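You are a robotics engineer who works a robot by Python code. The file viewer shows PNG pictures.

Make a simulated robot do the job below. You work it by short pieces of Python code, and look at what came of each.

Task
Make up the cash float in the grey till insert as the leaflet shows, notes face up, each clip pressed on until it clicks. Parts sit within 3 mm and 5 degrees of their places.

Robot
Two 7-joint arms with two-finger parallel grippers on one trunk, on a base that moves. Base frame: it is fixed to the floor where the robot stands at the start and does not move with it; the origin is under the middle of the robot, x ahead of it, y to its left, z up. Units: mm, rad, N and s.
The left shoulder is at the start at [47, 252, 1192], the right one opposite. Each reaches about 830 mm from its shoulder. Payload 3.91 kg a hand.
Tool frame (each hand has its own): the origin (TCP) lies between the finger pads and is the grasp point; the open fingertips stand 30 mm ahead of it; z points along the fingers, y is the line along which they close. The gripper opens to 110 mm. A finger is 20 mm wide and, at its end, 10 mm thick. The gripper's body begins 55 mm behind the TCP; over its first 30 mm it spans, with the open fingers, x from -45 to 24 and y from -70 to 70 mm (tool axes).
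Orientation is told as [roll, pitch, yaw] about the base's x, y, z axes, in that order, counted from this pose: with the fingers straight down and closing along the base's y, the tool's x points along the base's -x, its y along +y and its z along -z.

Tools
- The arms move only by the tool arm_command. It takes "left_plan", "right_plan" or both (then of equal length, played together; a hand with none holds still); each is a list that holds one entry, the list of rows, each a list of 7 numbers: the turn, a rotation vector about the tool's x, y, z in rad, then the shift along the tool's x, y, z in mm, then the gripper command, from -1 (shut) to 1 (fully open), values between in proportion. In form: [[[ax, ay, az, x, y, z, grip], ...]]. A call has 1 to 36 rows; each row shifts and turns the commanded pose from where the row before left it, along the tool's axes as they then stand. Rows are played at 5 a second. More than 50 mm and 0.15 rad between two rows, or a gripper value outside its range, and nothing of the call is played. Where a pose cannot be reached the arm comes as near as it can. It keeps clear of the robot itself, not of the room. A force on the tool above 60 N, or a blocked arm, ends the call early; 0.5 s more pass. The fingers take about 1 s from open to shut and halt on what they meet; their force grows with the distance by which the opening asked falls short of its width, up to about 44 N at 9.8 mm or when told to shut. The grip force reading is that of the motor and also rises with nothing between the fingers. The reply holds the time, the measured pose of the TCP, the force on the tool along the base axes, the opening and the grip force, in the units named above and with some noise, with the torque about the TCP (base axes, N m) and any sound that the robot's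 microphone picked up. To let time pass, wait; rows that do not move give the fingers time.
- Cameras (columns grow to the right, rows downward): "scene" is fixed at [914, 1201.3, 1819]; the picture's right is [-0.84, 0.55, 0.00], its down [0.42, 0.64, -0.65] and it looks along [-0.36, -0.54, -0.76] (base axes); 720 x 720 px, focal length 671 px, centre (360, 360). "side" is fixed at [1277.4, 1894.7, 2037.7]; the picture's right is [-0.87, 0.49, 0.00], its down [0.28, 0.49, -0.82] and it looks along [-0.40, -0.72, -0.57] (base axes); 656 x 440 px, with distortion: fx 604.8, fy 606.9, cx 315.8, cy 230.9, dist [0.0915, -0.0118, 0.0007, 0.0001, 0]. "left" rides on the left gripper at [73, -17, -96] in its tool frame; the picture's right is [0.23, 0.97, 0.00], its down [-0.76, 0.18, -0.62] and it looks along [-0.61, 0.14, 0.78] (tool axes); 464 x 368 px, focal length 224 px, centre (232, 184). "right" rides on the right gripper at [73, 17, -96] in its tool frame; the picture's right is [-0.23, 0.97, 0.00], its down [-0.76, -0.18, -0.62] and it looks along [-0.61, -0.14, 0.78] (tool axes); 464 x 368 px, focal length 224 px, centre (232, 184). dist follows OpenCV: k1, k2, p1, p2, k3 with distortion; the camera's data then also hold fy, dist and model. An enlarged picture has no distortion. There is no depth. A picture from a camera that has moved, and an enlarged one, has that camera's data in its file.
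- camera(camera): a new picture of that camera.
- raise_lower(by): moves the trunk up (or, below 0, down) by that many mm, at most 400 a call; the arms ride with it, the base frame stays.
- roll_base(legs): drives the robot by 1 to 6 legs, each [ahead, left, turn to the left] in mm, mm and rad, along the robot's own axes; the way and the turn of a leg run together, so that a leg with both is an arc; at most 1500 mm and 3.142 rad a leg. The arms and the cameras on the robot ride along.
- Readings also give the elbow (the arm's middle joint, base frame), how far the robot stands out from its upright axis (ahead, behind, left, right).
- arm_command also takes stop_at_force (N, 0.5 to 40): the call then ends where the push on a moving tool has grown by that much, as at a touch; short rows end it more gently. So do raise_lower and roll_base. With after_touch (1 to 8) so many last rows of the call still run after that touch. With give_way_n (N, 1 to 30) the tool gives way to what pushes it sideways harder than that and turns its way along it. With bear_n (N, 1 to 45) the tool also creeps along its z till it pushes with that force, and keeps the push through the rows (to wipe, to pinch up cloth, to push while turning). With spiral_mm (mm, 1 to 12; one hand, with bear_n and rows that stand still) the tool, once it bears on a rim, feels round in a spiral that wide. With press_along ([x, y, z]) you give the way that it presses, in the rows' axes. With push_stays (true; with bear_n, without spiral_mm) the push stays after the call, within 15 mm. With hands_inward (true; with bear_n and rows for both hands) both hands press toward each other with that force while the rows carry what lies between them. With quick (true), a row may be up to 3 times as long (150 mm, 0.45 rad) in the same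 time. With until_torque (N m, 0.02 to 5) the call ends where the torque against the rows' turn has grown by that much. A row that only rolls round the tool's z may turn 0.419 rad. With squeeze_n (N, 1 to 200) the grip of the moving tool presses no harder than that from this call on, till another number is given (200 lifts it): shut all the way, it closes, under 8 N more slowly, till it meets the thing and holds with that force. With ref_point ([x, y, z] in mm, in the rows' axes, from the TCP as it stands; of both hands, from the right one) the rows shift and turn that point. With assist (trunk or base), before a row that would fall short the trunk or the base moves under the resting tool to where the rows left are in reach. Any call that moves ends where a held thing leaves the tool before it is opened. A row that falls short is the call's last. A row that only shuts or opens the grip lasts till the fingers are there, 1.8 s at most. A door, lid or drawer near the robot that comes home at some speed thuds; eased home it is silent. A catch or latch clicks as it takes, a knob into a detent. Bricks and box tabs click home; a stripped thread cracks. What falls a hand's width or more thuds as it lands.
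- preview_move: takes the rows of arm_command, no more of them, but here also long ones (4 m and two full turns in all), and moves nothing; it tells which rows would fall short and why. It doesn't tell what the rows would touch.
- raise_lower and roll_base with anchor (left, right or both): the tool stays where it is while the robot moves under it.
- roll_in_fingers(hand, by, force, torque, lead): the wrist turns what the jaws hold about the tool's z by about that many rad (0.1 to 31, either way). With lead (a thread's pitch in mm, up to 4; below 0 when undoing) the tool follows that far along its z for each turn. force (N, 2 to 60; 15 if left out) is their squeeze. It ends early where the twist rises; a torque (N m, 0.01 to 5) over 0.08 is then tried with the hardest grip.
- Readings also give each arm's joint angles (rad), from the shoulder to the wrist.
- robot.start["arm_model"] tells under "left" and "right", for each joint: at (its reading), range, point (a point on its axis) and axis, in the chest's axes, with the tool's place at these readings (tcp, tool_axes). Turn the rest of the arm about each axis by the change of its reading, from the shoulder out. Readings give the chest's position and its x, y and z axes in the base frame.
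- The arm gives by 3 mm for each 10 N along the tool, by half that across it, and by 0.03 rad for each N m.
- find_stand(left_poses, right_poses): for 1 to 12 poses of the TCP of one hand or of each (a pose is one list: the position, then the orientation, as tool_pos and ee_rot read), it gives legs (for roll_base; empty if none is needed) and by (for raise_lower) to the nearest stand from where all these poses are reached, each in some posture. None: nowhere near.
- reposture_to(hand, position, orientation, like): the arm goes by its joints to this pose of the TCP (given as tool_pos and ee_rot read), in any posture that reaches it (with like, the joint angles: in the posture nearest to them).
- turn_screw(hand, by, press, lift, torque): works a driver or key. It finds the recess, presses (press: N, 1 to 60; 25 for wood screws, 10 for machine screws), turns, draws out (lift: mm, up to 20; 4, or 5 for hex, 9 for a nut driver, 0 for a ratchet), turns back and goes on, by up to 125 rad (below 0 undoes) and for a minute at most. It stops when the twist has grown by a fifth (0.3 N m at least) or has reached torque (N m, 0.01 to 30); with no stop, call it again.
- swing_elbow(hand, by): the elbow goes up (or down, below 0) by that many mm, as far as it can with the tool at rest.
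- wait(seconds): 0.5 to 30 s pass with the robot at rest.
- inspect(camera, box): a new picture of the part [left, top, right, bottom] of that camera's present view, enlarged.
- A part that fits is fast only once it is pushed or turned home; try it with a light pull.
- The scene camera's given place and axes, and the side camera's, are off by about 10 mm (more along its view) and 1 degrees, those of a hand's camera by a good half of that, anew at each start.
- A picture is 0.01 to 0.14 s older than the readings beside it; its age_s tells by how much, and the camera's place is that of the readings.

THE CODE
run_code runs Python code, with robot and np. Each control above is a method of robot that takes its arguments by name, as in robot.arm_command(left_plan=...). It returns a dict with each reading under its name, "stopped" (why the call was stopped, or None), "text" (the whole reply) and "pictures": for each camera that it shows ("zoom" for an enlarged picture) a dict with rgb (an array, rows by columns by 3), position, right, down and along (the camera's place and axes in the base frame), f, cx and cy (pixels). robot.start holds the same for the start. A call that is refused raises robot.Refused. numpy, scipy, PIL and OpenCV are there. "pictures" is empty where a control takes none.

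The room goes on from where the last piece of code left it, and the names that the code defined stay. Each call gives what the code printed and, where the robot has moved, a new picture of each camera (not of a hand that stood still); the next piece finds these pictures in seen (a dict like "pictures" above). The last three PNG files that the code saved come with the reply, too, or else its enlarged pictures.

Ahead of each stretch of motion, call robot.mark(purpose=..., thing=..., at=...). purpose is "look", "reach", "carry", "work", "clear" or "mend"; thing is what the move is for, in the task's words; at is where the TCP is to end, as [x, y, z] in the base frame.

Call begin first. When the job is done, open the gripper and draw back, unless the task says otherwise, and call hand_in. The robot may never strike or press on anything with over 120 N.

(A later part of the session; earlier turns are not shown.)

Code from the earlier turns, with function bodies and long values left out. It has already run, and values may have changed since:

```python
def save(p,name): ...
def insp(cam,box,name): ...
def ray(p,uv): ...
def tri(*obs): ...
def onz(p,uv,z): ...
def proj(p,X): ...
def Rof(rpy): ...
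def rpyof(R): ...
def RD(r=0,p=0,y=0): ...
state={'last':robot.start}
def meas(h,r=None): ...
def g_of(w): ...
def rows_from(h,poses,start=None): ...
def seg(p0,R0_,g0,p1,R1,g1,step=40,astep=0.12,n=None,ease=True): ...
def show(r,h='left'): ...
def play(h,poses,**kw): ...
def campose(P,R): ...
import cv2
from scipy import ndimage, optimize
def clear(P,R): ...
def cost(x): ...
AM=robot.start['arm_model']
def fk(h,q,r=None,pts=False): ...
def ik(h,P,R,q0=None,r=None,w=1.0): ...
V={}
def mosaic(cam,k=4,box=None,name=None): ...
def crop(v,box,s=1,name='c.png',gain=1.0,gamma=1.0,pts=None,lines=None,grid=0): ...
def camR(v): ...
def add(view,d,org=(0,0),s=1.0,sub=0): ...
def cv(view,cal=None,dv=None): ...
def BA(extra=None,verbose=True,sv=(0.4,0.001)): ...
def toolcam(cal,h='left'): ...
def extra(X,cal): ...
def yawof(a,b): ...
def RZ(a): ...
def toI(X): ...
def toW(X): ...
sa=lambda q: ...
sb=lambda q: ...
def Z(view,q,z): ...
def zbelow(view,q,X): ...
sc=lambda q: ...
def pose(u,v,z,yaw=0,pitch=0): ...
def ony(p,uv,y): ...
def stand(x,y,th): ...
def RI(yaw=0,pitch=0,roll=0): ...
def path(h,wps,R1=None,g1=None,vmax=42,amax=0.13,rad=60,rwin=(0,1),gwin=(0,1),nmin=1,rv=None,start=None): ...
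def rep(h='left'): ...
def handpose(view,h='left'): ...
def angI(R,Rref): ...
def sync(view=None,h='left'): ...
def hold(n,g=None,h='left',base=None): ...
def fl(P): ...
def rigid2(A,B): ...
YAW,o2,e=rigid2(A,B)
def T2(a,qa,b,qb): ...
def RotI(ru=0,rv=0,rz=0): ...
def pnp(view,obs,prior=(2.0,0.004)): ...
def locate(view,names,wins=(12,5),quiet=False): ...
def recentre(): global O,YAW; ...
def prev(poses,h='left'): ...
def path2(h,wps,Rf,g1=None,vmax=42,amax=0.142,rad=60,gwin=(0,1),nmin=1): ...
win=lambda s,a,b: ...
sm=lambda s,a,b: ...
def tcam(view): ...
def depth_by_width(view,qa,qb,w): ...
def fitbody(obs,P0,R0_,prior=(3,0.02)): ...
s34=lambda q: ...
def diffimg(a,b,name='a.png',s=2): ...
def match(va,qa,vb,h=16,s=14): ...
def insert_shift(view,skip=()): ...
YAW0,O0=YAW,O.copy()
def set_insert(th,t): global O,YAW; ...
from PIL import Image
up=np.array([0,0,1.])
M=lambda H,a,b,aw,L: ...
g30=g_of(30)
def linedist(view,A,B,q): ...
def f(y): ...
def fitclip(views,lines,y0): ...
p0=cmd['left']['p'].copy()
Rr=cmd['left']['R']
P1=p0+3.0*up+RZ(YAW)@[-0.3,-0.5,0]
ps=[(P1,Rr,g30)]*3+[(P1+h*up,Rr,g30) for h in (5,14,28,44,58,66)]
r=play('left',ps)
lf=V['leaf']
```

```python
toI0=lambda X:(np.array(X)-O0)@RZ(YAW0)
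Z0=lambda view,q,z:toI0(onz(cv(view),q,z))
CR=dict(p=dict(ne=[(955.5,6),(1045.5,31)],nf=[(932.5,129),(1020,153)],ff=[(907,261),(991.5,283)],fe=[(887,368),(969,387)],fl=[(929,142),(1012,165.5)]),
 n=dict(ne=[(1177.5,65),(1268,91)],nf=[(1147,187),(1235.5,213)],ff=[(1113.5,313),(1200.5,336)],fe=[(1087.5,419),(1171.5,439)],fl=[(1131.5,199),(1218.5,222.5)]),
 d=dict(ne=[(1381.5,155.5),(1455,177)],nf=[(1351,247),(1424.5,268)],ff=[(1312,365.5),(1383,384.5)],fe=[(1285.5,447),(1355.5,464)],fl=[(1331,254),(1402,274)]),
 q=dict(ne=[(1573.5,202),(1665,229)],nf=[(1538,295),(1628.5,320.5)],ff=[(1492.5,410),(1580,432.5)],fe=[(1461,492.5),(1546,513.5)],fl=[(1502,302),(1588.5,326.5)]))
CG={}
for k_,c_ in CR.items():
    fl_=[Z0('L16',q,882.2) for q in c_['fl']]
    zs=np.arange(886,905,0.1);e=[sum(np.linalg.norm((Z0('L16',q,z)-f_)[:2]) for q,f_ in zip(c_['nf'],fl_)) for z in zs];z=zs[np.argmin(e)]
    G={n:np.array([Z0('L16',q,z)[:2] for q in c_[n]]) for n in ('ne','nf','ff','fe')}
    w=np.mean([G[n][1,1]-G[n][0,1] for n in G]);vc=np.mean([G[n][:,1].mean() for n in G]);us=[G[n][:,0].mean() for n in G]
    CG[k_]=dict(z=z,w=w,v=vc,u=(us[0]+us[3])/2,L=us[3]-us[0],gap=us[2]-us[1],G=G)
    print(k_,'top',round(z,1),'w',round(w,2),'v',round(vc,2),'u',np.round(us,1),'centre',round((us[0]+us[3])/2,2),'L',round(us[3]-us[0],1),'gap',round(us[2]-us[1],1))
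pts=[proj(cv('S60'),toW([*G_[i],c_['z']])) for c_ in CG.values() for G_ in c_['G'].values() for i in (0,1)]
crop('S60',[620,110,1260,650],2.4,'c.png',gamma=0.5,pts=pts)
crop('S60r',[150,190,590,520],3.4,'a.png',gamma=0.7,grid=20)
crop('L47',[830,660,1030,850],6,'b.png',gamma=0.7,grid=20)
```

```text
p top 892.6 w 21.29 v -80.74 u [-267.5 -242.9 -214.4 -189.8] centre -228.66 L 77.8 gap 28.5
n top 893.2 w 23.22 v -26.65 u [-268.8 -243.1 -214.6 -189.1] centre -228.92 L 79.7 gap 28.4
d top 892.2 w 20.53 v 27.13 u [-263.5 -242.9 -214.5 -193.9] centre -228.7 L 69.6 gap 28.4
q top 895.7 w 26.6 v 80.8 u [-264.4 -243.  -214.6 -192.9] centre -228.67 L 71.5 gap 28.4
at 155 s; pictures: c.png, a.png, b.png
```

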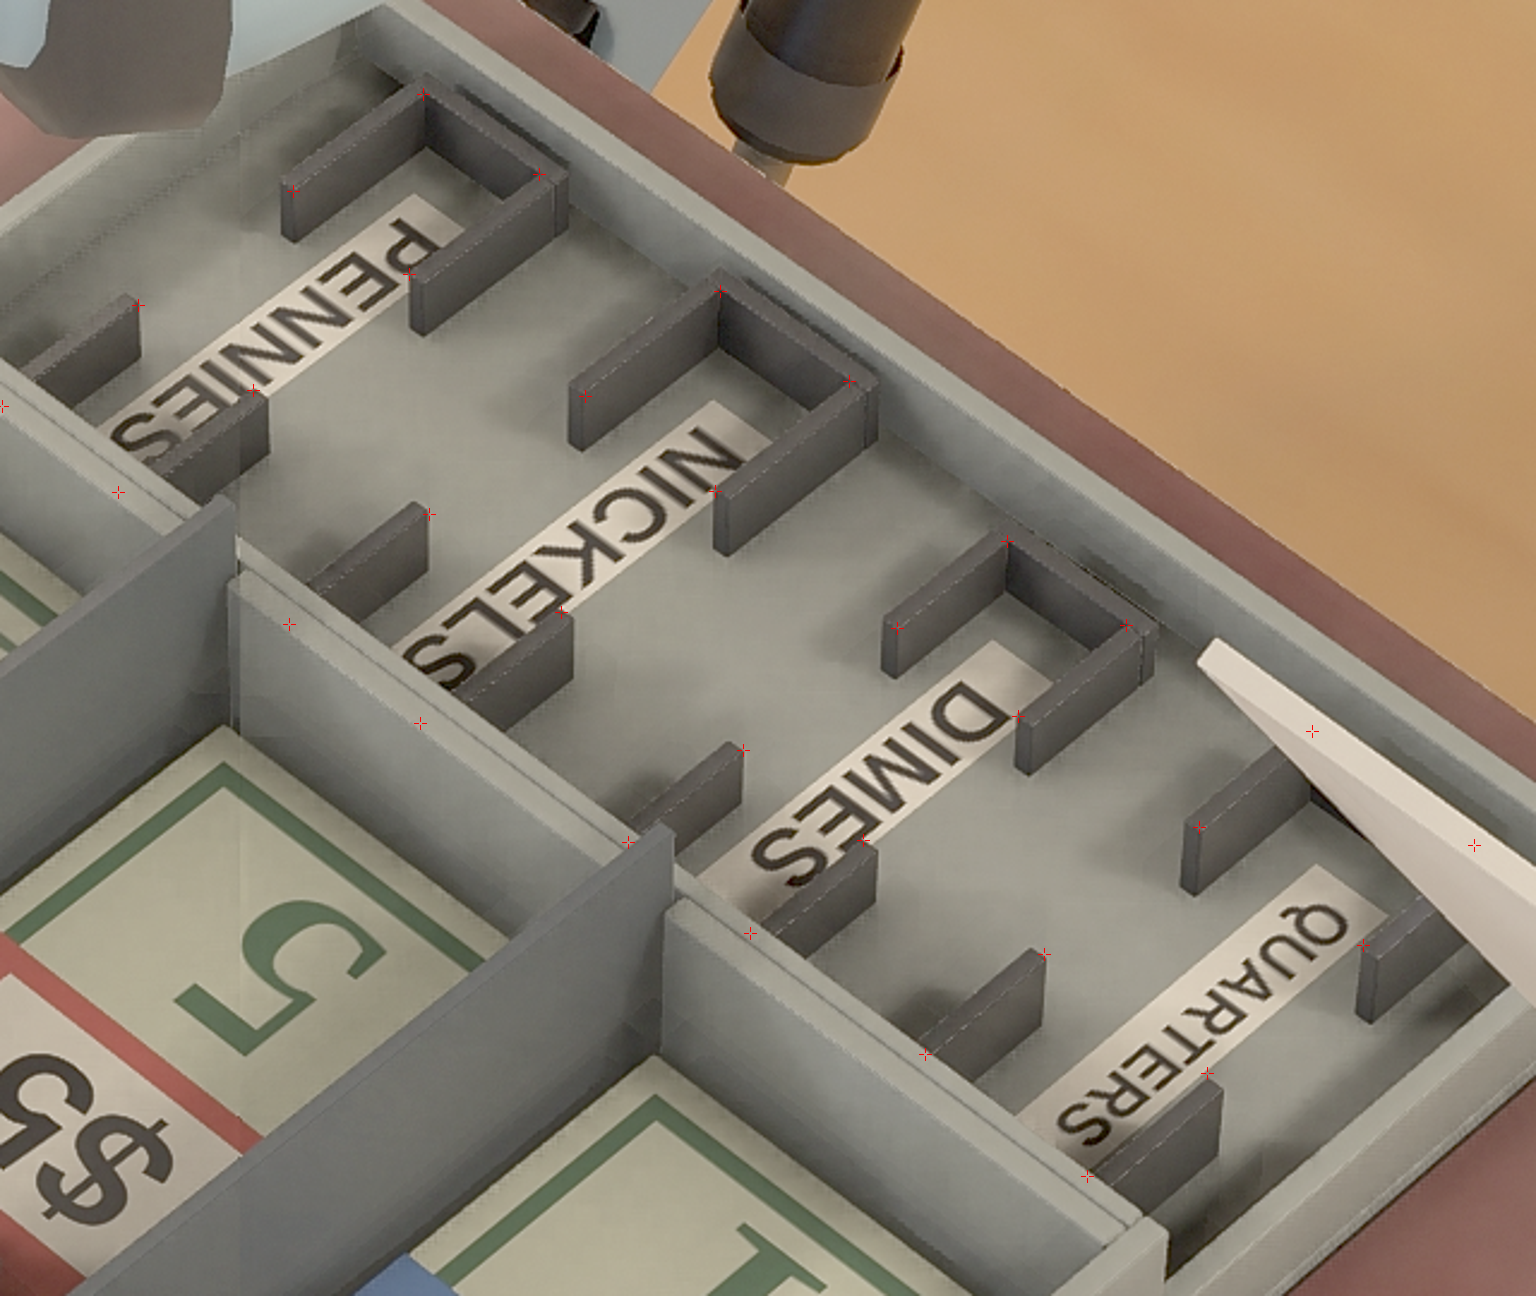

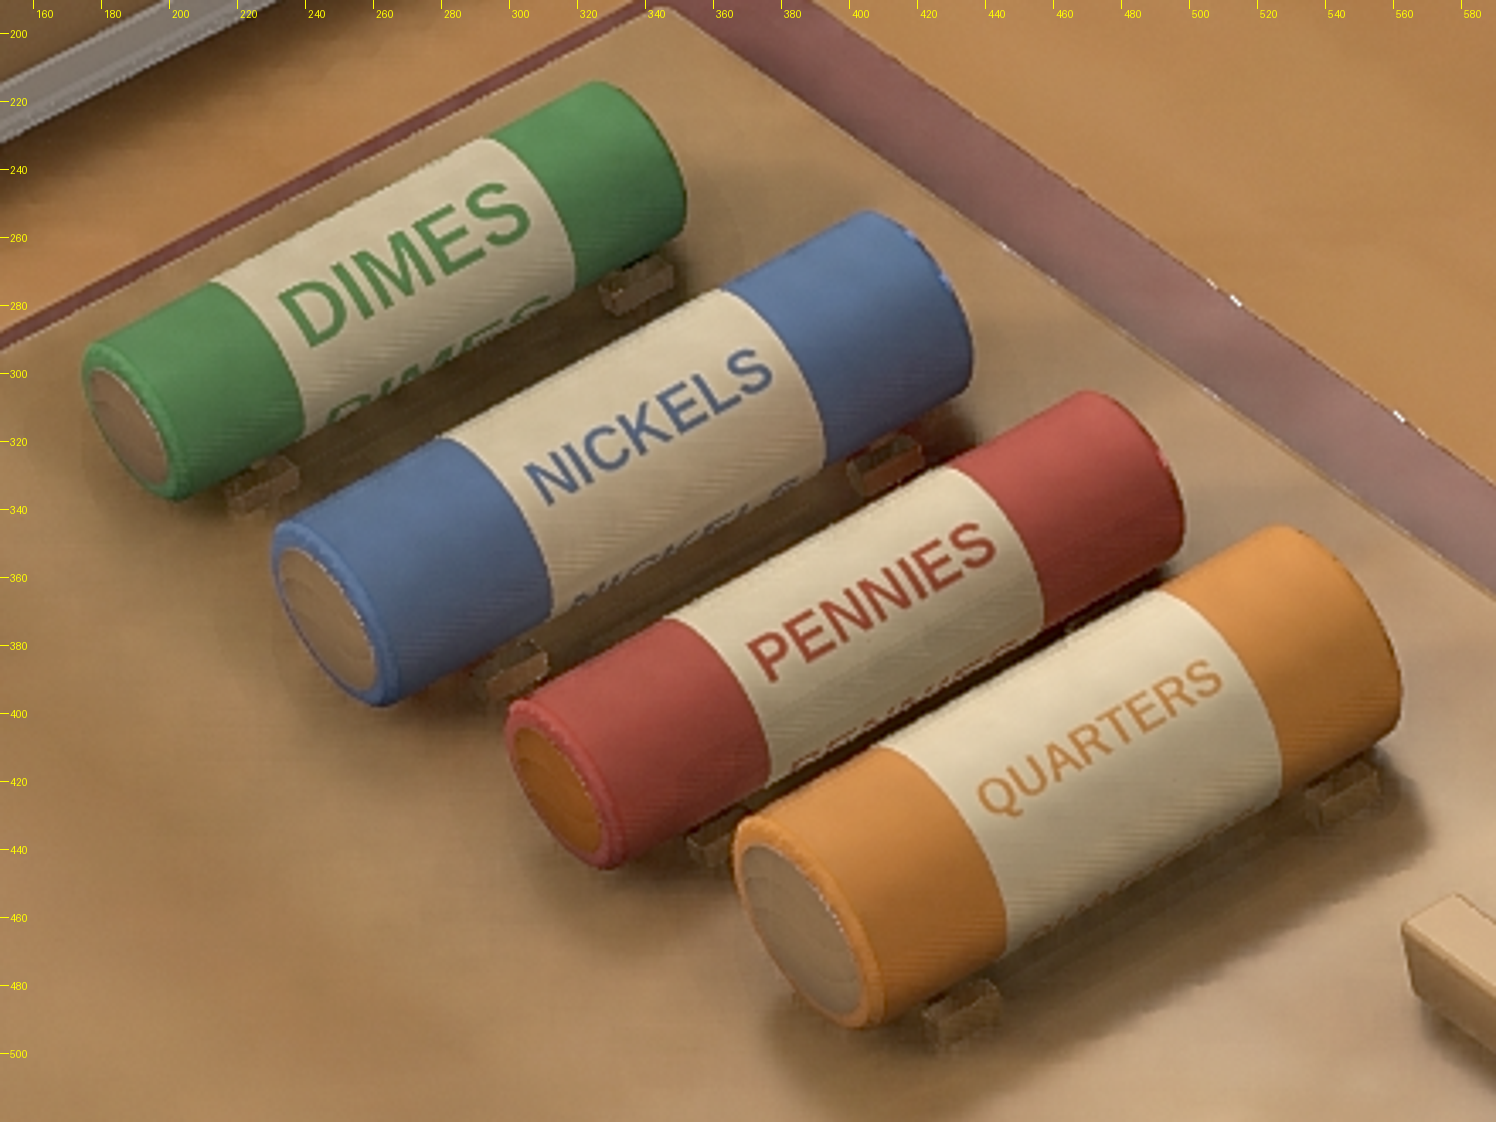

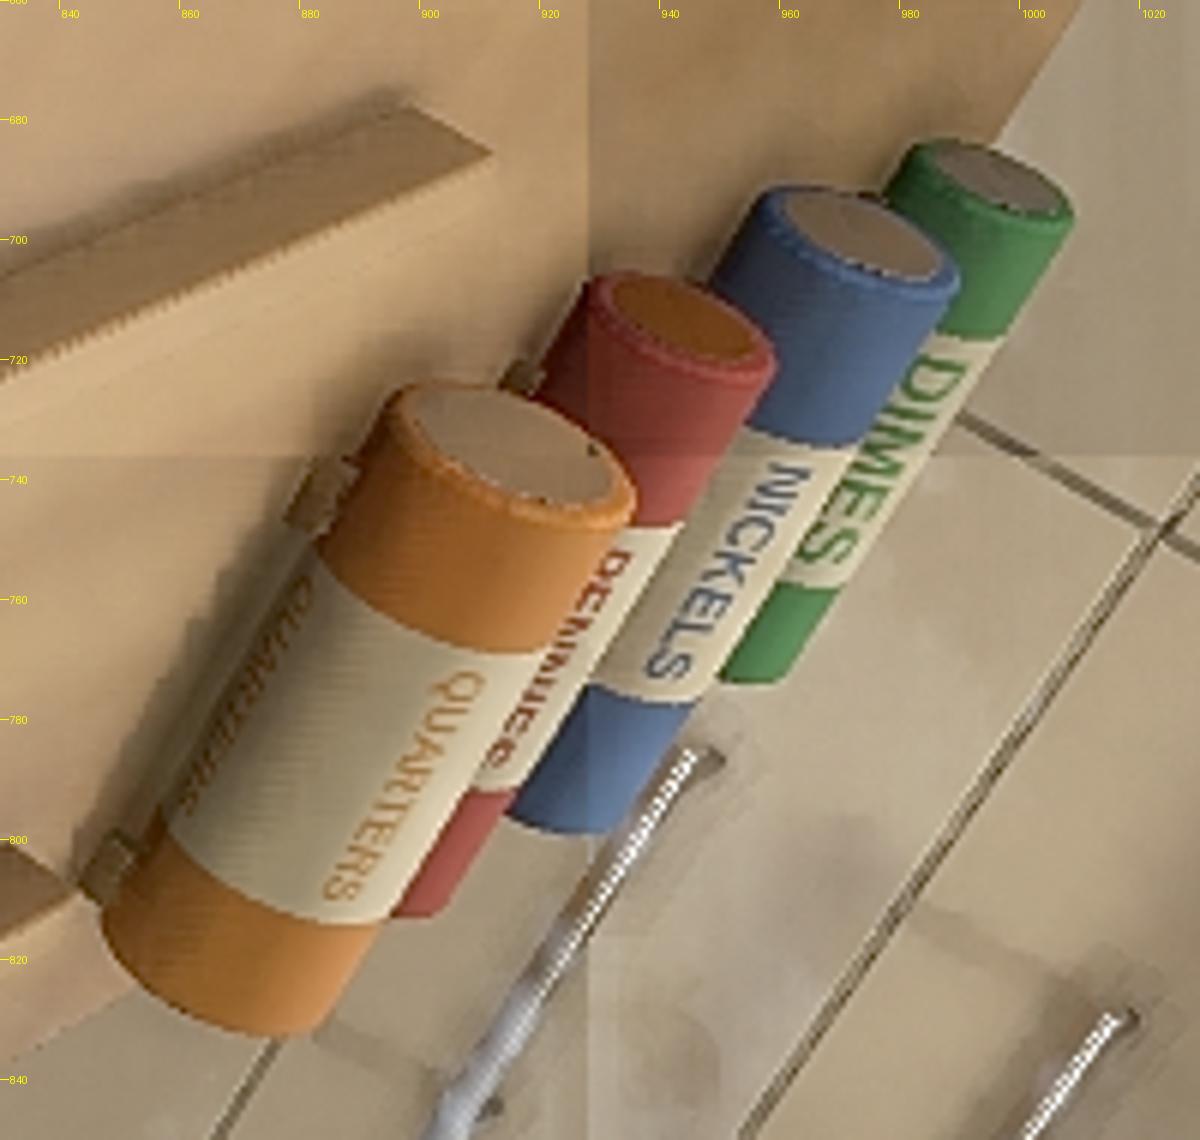

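```python
pr=robot.camera(camera='right')['pictures']['right'];pr['cam']='right';V['R60']=pr
print(proj(cv('R60'),toW([-225,-555,895])))
Image.fromarray(pr['rgb']).resize((928,736)).save('a.png')
for k_,a_,b_ in [('d',(188,315),(997,689.5)),('n',(246.5,372.5),(973,699)),('p',(314.5,421.5),(942.5,713)),('q',(386.5,463.5),(914.5,734.5))]:
    print(k_,T2('S60r',a_,'L47',b_))
```

```text
[446.69 -15.53]
d (array([-192.45, -616.88,  894.4 ]), [1.0, 1.0])
n (array([-187.86, -572.46,  895.  ]), [0.6, 0.6])
p (array([-189.58, -533.86,  893.2 ]), [0.6, 0.6])
q (array([-191.8 , -492.51,  896.4 ]), [0.5, 0.5])
at 155 s; pictures: a.png
```

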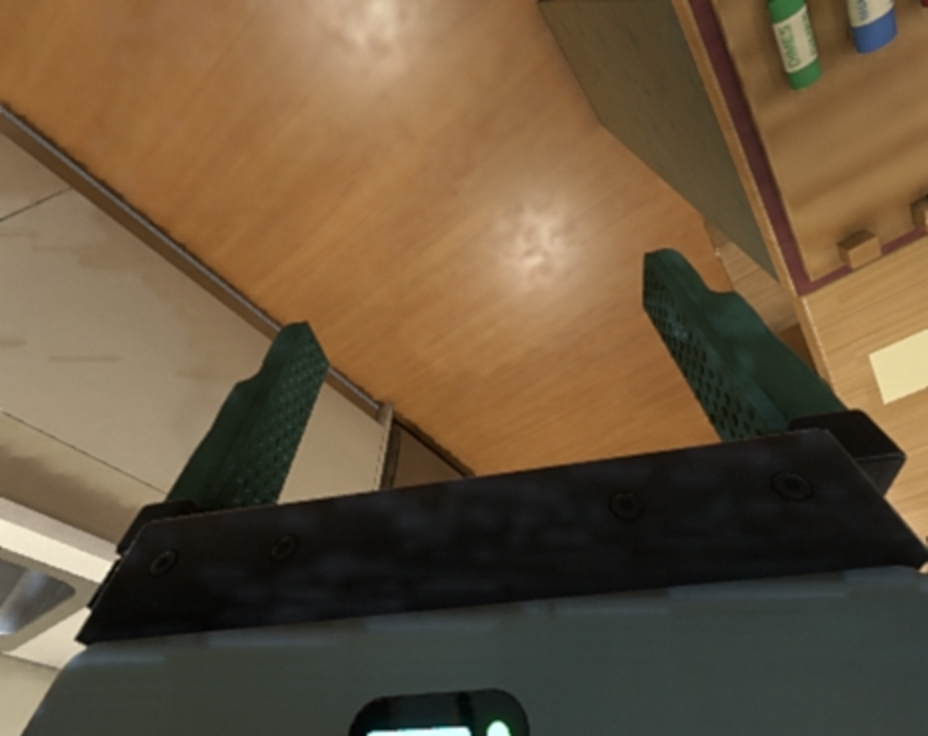

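```python
sync(None)
ROLL=dict(q=dict(P=np.array([-226.8,-492.5,896.5]),d=25,L=70),p=dict(P=np.array([-227.6,-533.9,894]),d=19.7,L=76),n=dict(P=np.array([-226.9,-572.5,895]),d=21.7,L=78),d=dict(P=np.array([-226.5,-616.9,893.6]),d=18.7,L=68))
r=state['last'];print({k:r[k] for k in r if 'chest' in k})
def pv(pts,R=None):
    R=RI(180) if R is None else R
    return prev([(toW(P),R,0) for P in pts])
for k_ in 'qpnd':
    print(k_);pv([[-100,-100,1000],[-228.7,CG[k_]['v'],980],[-228.7,CG[k_]['v'],915]])
    pv([[-100,-300,1000],[-227,ROLL[k_]['P'][1],980],[-227,ROLL[k_]['P'][1],917]])
```

```text
{'chest position': [178.5, 66.8, 1196.9], 'chest axes': [[0.9014, -0.2449, -0.357], [0.2622, 0.965, 0.0], [0.3445, -0.0936, 0.9341]]}
q
3 every row is in reach
3 every row is in reach
p
3 every row is in reach
3 every row is in reach
n
3 every row is in reach
3 every row is in reach
d
3 every row is in reach
3 every row is in reach
at 155 s; pictures: scene, side
```

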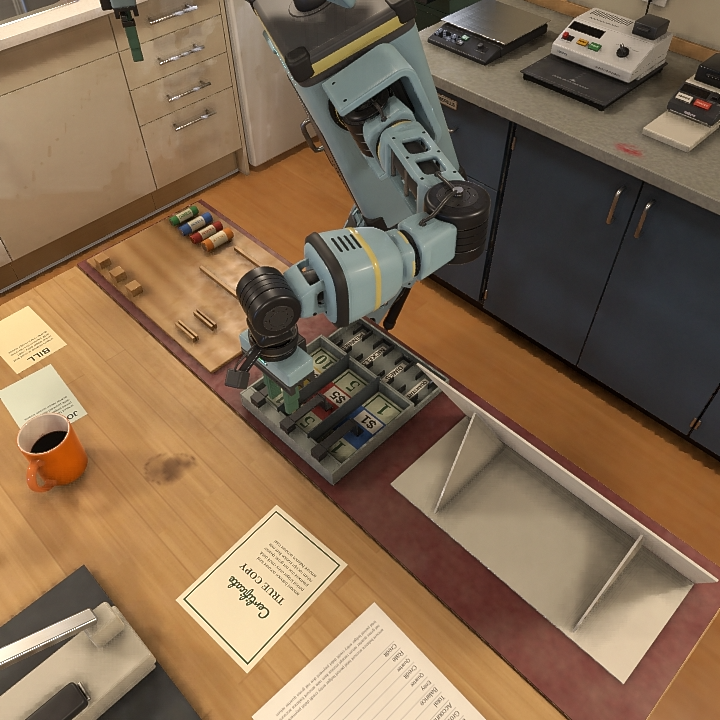

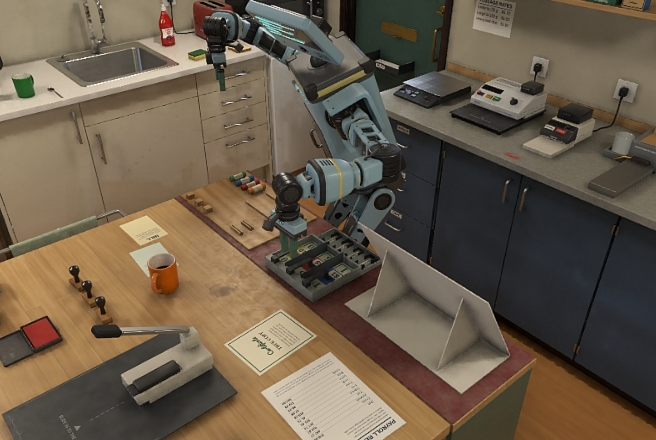

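```python
print(np.array(AM['left']['range']))
q=np.array(state['last']['left_joint angles']);pp,RR,J=fk('left',q,pts=True);print(toI(J).round(0),toI(pp))
SH=toI(J[1])
for P in [[-100,-150,1000],[-140,-330,990],[-227,-492,970],[-227,-492,917],[-227,-617,917],[-227,-492,970],[-160,-330,990],[-150,-232,990],[-160,-130,990],[-229,-81,960],[-229,-81,915],[-229,-27,915],[-229,27,915],[-229,81,915]]:
    for it in range(3): q,e=ik('left',toW(P),RI(180),q)
    pp,RR,J=fk('left',q,pts=True);print(P,q.round(2),round(e,1),'elbow',toI(J[3]).round(0),'wrist dist',np.linalg.norm(J[5]-J[1]).round(0))
```

```text
[[-1.15  2.97]
 [-0.4   2.57]
 [-2.57  2.57]
 [ 0.03  2.51]
 [-2.86  2.86]
 [-2.01  2.01]
 [-3.    3.  ]]
[[-474. -294. 1190.]
 [-443. -231. 1190.]
 [-409. -138. 1194.]
 [-299.   70. 1205.]
 [-197.   67. 1206.]
 [   1.   -0. 1205.]
 [   1.   -0. 1150.]] [   1.08   -0.74 1015.23]
[-100, -150, 1000] [ 1.47  1.72 -1.15  2.17 -1.54  1.5   0.91] 0.0 elbow [-311.   75. 1211.] wrist dist 353.0
[-140, -330, 990] [ 1.57  1.19 -1.19  2.29 -1.65  1.69  1.53] 0.0 elbow [-183.  -26. 1146.] wrist dist 319.0
[-227, -492, 970] [ 1.6   0.59 -1.32  2.22 -1.76  1.78  2.02] 0.0 elbow [-122. -208. 1101.] wrist dist 340.0
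[-227, -492, 917] [ 1.52  0.6  -1.4   2.18 -1.9   1.7   1.98] 0.0 elbow [-131. -200. 1076.] wrist dist 349.0
[-227, -617, 917] [ 1.57  0.24 -1.42  1.78 -1.9   1.7   1.94] 0.0 elbow [-142. -322. 1077.] wrist dist 450.0
[-227, -492, 970] [ 1.6   0.59 -1.32  2.22 -1.76  1.78  2.02] 0.0 elbow [-122. -208. 1101.] wrist dist 340.0
[-160, -330, 990] [ 1.59  1.2  -1.22  2.36 -1.64  1.68  1.59] 0.0 elbow [-185.  -24. 1149.] wrist dist 300.0
[-150, -232, 990] [ 1.57  1.56 -1.24  2.38 -1.6   1.55  1.28] 0.0 elbow [-268.   53. 1187.] wrist dist 294.0
[-160, -130, 990] [ 1.58  1.91 -1.33  2.36 -1.56  1.42  0.91] 0.0 elbow [-369.   93. 1225.] wrist dist 301.0
[-229, -81, 960] [ 1.56  2.2  -1.53  2.48 -1.65  1.24  0.76] 0.0 elbow [-460.   97. 1253.] wrist dist 265.0
[-229, -81, 915] [ 1.54  2.13 -1.69  2.45 -1.8   1.12  0.82] 0.0 elbow [-438.   98. 1245.] wrist dist 275.0
[-229, -27, 915] [ 1.54  2.22 -1.71  2.33 -1.72  1.07  0.58] 0.0 elbow [-469.   95. 1255.] wrist dist 308.0
[-229, 27, 915] [ 1.55  2.28 -1.73  2.19 -1.63  1.05  0.36] 0.0 elbow [-489.   93. 1259.] wrist dist 346.0
[-229, 81, 915] [ 1.57  2.31 -1.76  2.03 -1.55  1.06  0.15] 0.0 elbow [-498.   92. 1256.] wrist dist 388.0
at 155 s; pictures: none, as the robot has not moved
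```

```python
print('leaflet corner',Z0('L16',(1847,380),881),Z0('L16',(1568,945),881))
Pq=ROLL['q']['P']
pre=toW([Pq[0],Pq[1],958])
ps=path('left',[toW([Pq[0]+12,Pq[1]+26,1008]),pre],RI(179.6),g_of(34),vmax=42,rad=70)
prev(ps)
robot.mark(purpose='reach',thing='roll of quarters',at=fl(toW([Pq[0],Pq[1],918])))
r=play('left',ps);rep();print(r.get('heard'))
mosaic('left',4,[116,0,464,276],'L61');mosaic('scene',6,[140,170,260,290],'S61')
```

```text
leaflet corner [-247.72  178.5   881.  ] [-58.96 179.5  881.  ]
16 every row is in reach
t 158.3 stop None pos [525.5, 90.5, 955.7] rpy [  -0.06    0.17 -169.54] F [0.9, -0.5, 0.1] T [0.0, 0.0, 0.04] gap 33.2 gf 0.2
    left joints allow a turn about the tool's z of [5.061, -1.047]
  I meas [-225.23 -491.14  955.7 ] cmd [-226.8 -492.5  958. ] rot err [ 0.06 -0.17  0.09] F(I) [ 0.79 -0.66  0.1 ] q [1.602, 0.609, -1.368, 2.208, -1.791, 1.74, 2.002] elbow [-123. -203. 1102.]
None
at 158 s; pictures: scene, left, side, L61.png, S61.png
```

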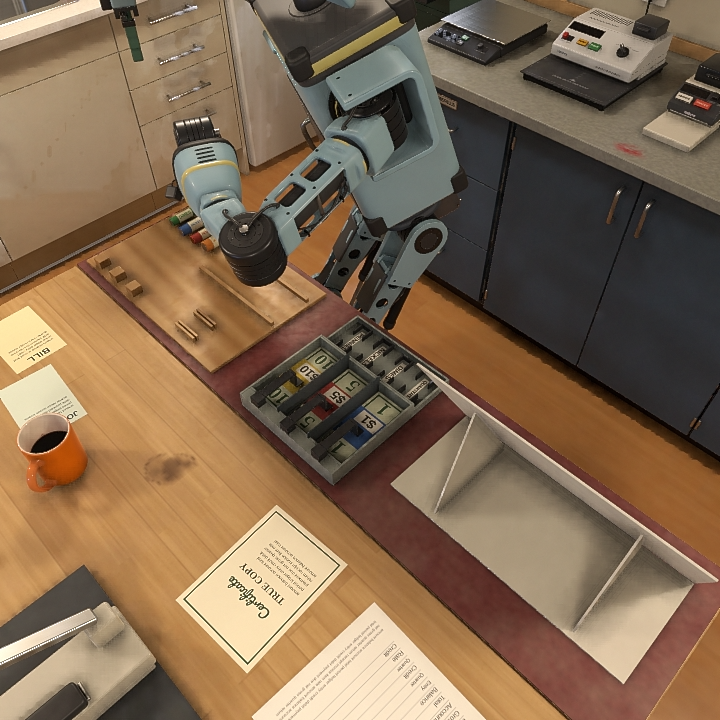

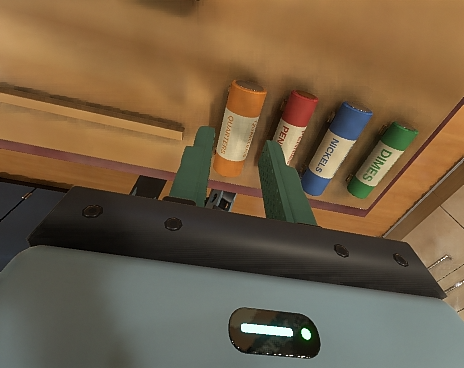

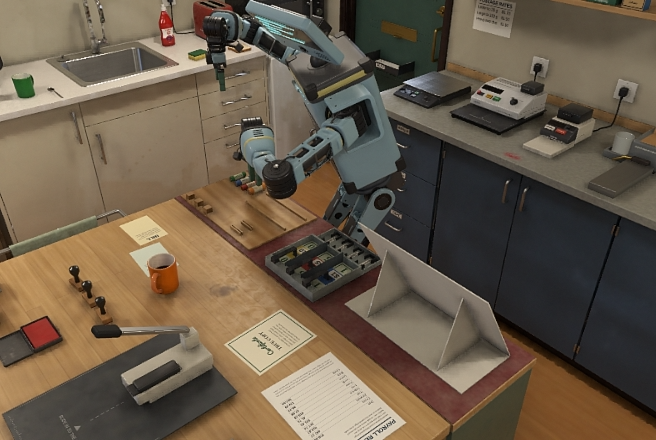

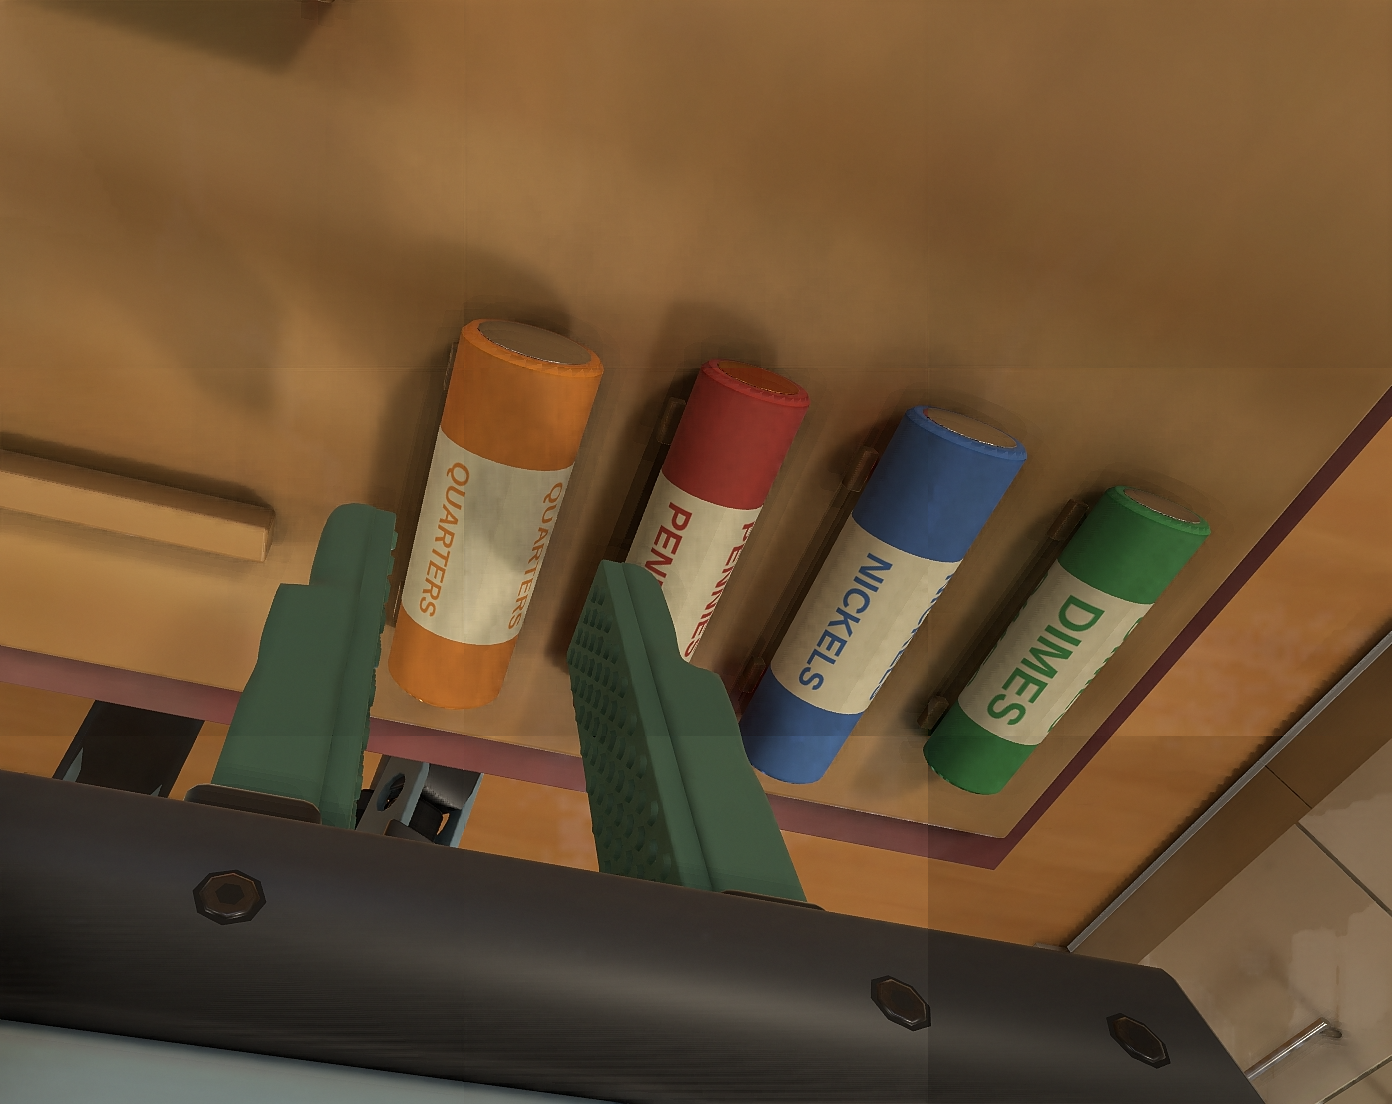

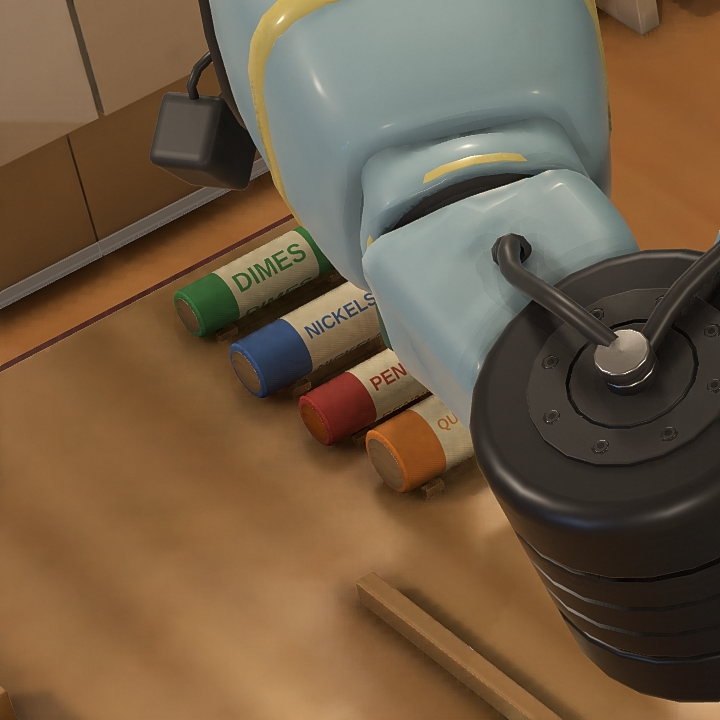

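```python
from scipy import ndimage
def rollpts(c,P,A,r,L,b,n=14):
    """model curve points (world) of a roll seen from camera c: list of (point, neighbour along the curve, kind)"""
    A=A/np.linalg.norm(A);w=c['position']-P;wp=w-(w@A)*A;D=np.linalg.norm(wp);e1=wp/D;e2=np.cross(A,e1);th=np.arccos(r/D);out=[]
    for sg in (1,-1):
        o=r*(np.cos(th)*e1+sg*np.sin(th)*e2)
        for s in np.linspace(-L/2+3,L/2-3,2*n): out.append((P+s*A+o,P+(s+.1)*A+o,'sil'))
    circ=lambda s,rr,t:P+s*A+rr*(np.cos(t)*e1+np.sin(t)*e2)
    for s in (b,-b):
        for t in np.linspace(-th+.3,th-.3,n): out.append((circ(s,r,t),circ(s,r,t+.01),'band'))
    for sg in (1,-1):
        s=sg*(L/2-.35);facing=(w@A)*sg>L/2
        for t in np.linspace(-1.0,1.0,n):
            t2=t+np.pi if facing else t
            out.append((circ(s,r-.35,t2),circ(s,r-.35,t2+.01),'end'))
    return out
def edges(view,pts,rng,mask=None):
    v=V[view]
    if 'lab' not in v: v['lab']=cv2.GaussianBlur(cv2.cvtColor(v['rgb'],cv2.COLOR_RGB2LAB).astype(np.float32),(0,0),0.9)*np.float32([0.6,1.5,1.5])
    c=cv(view);a=proj(c,np.array([p[0] for p in pts]));t=proj(c,np.array([p[1] for p in pts]))-a;t/=np.linalg.norm(t,axis=1)[:,None];nn=np.c_[-t[:,1],t[:,0]]
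    s=np.arange(-rng-1,rng+1.01,0.25);out=[]
    for i in range(len(a)):
        if mask is not None and mask(a[i]): out.append(None);continue
        g=0
        for k in (-1.5,0,1.5):
            q=a[i]+k*t[i]+s[:,None]*nn[i]-0.5
            g=g+np.stack([ndimage.map_coordinates(v['lab'][...,j],[q[:,1],q[:,0]],order=1,mode='nearest') for j in range(3)],1)/3
        G=np.linalg.norm(g[8:]-g[:-8],axis=1);j=np.argmax(G)
        out.append(None if G[j]<5 or j in (0,len(G)-1) else (a[i]+s[4+j]*nn[i],nn[i]))
    return out
def drawroll(view,box,sc,name,rolls,gamma=0.7):
    c=cv(view);crop(view,box,sc,name,gamma=gamma,pts=[proj(c,p[0]) for R_ in rolls for p in rollpts(c,*R_,n=7)])
AX=lambda yaw,pitch=0:RZ(YAW+yaw)@np.array([np.cos(np.radians(pitch)),0,np.sin(np.radians(pitch))])
for k_,b_ in zip('qpnd',(17.5,19,19.5,17)): ROLL[k_].update(yaw=-0.4,b=b_)
RM=lambda R_:(toW(R_['P']),AX(R_['yaw']),R_['d']/2,R_['L'],R_['b'])
print(pnp('L61',[(toW(ROLL[k_]['P']+[ROLL[k_]['L']/2,0,0]),q_) for k_,q_ in zip('qpnd',[(535,342),(758,379),(970,428),(1162,505)])]),V['L61']['dv'])
drawroll('L61',[360,280,1240,820],1.7,'a.png',[RM(ROLL[k_]) for k_ in 'qpnd'])
drawroll('S60r',[150,190,590,520],3,'b.png',[RM(ROLL[k_]) for k_ in 'qpnd'])
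```

```text
[0.48 7.89 0.4  0.85] [ 2.92  0.23  2.13  0.    0.   -0.01]
at 158 s; pictures: a.png, b.png
```

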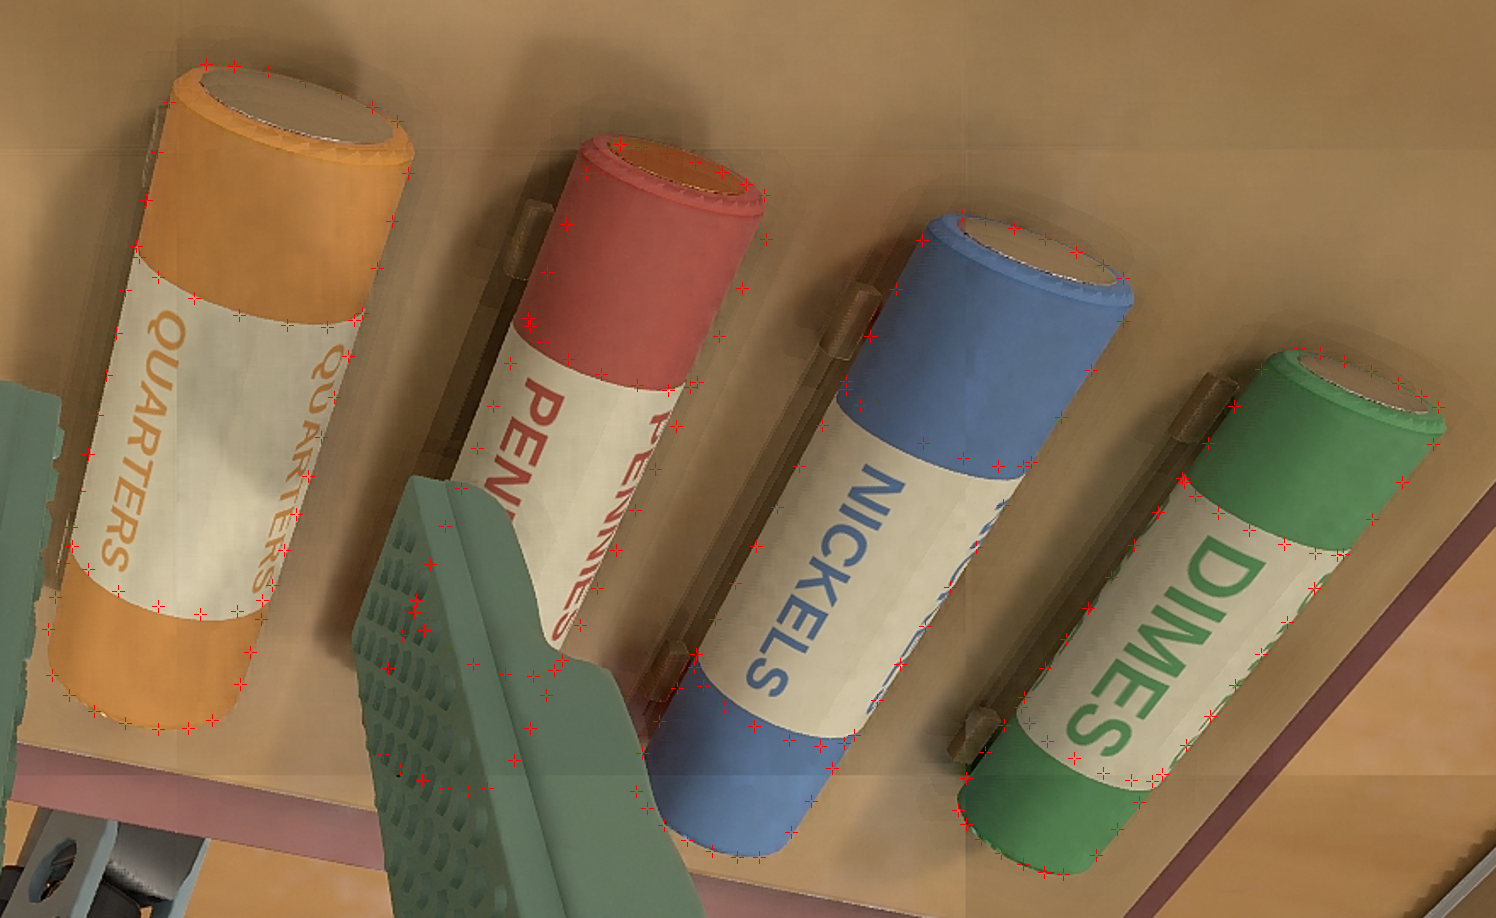

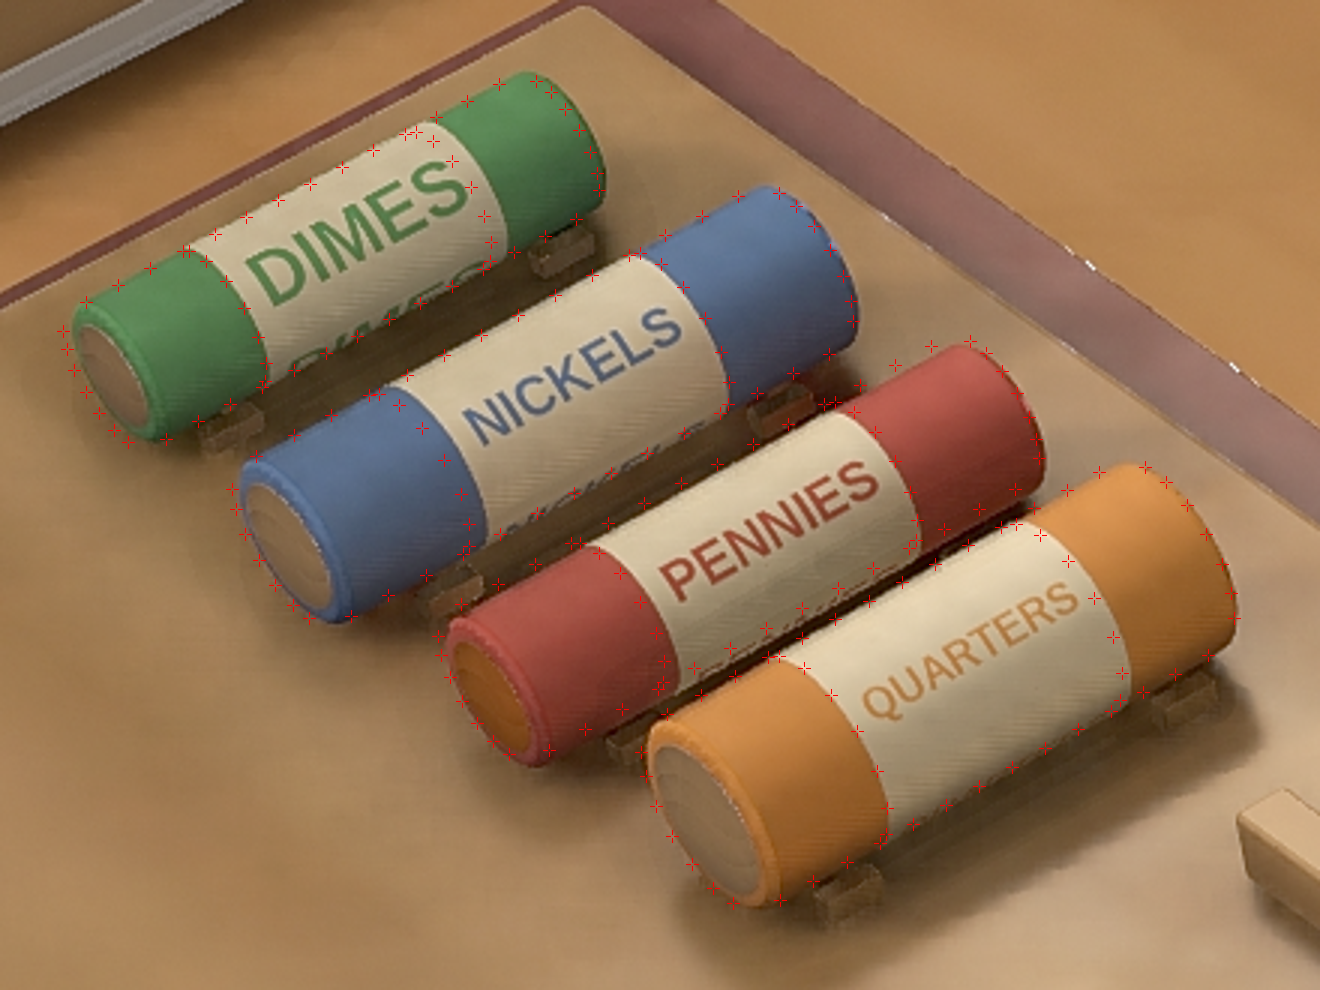

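```python
def fingermask(gap):
    c=tcam('L61');polys=[]
    for sg in (1,-1):
        P_=np.array([[xx,sg*(gap/2+yy),zz] for xx in (-11,11) for yy,zz in ((-1,32),(11,32),(17,12),(22,-50),(-1,-50))],float)
        polys.append(cv2.convexHull(np.float32(proj(c,P_))))
    return lambda q:any(cv2.pointPolygonTest(h_,(float(q[0]),float(q[1])),True)>-5 for h_ in polys) or q[1]>765+0.168*q[0]
K='qpnd'
def unpack(x_):
    out=[]
    for i,k_ in enumerate(K):
        u,v,yw,r_,L,b_=x_[7+6*i:13+6*i];out.append((toW([u,v,x_[6]+r_]),AX(yw),r_,L,b_))
    return out
x_=np.r_[V['L61']['dv']*[1,1,1,1e3,1e3,1e3],884.0,np.concatenate([[*ROLL[k_]['P'][:2],ROLL[k_]['yaw'],ROLL[k_]['d']/2,ROLL[k_]['L'],ROLL[k_]['b']] for k_ in K])]
fm=fingermask(33.2);sc6=np.array([1,1,1,1e-3,1e-3,1e-3])
for rng in (11,5,3):
    V['L61']['dv']=x_[:6]*sc6
    E={(vw,i):edges(vw,rollpts(cv(vw),*R_),rng*(1 if vw=='L61' else 0.6)//0.25*0.25,fm if vw=='L61' else None) for vw in ('L61','S60r') for i,R_ in enumerate(unpack(x_))}
    def f(y):
        o=[];cs={'L61':cv('L61',None,y[:6]*sc6),'S60r':cv('S60r')};RR=unpack(y)
        for (vw,i),ee in E.items():
            a=proj(cs[vw],np.array([p[0] for p in rollpts(cs[vw],*RR[i])]))
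            o+=[(a[j]-e[0])@e[1]/(1.0 if vw=='L61' else 0.7) for j,e in enumerate(ee) if e is not None]
        return np.r_[o,3*y[:3]/2,3*y[3:6]/4,3*(y[6]-884)/1.5]
    s=optimize.least_squares(f,x_,loss='cauchy',max_nfev=25);x_=s.x
    print(rng,len(s.fun),np.median(abs(s.fun)).round(2),x_[:7]);print(x_[7:].reshape(4,6))
V['L61']['dv']=x_[:6]*sc6
for i,k_ in enumerate(K):
    u,v,yw,r_,L,b_=x_[7+6*i:13+6*i];ROLL[k_]=dict(P=np.array([u,v,x_[6]+r_]),yaw=yw,d=2*r_,L=L,b=b_)
p,R=handpose('L61');print(toI(p),angI(R,RI(180)),'roll in tool',R.T@(toW(ROLL['q']['P'])-p))
drawroll('L61',[360,280,1240,820],1.7,'a.png',[RM(ROLL[k_]) for k_ in 'qpnd'])
```

```text
11 810 0.31 [  0.92  -0.81  -0.02  -5.52  -0.1   -2.62 885.64]
[[-226.06 -490.52   -0.28   12.49   69.95   18.03]
 [-226.26 -530.27   -0.44   10.     75.82   18.02]
 [-226.55 -570.47   -0.2    10.97   78.05   18.06]
 [-226.8  -615.42   -0.16    9.47   68.12   18.04]]
5 809 0.32 [  0.95  -0.85  -0.02  -5.69  -0.37  -2.8  885.68]
[[-226.04 -490.48   -0.28   12.49   69.94   18.03]
 [-226.25 -530.21   -0.42   10.01   75.92   18.  ]
 [-226.54 -570.38   -0.22   10.98   78.06   18.05]
 [-226.76 -615.31   -0.16    9.49   68.11   18.04]]
3 790 0.31 [  0.9   -0.89  -0.02  -5.76  -0.28  -2.63 885.67]
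[[-226.03 -490.46   -0.28   12.5    69.93   18.03]
 [-226.26 -530.21   -0.42   10.02   75.92   18.01]
 [-226.52 -570.37   -0.21   11.     78.06   18.05]
 [-226.76 -615.3    -0.15    9.5    68.13   18.05]]
[-224.46 -490.22  954.09] [ 0.15 -0.02 -0.23] roll in tool [-1.58  0.39 55.93]
at 158 s; pictures: a.png
```

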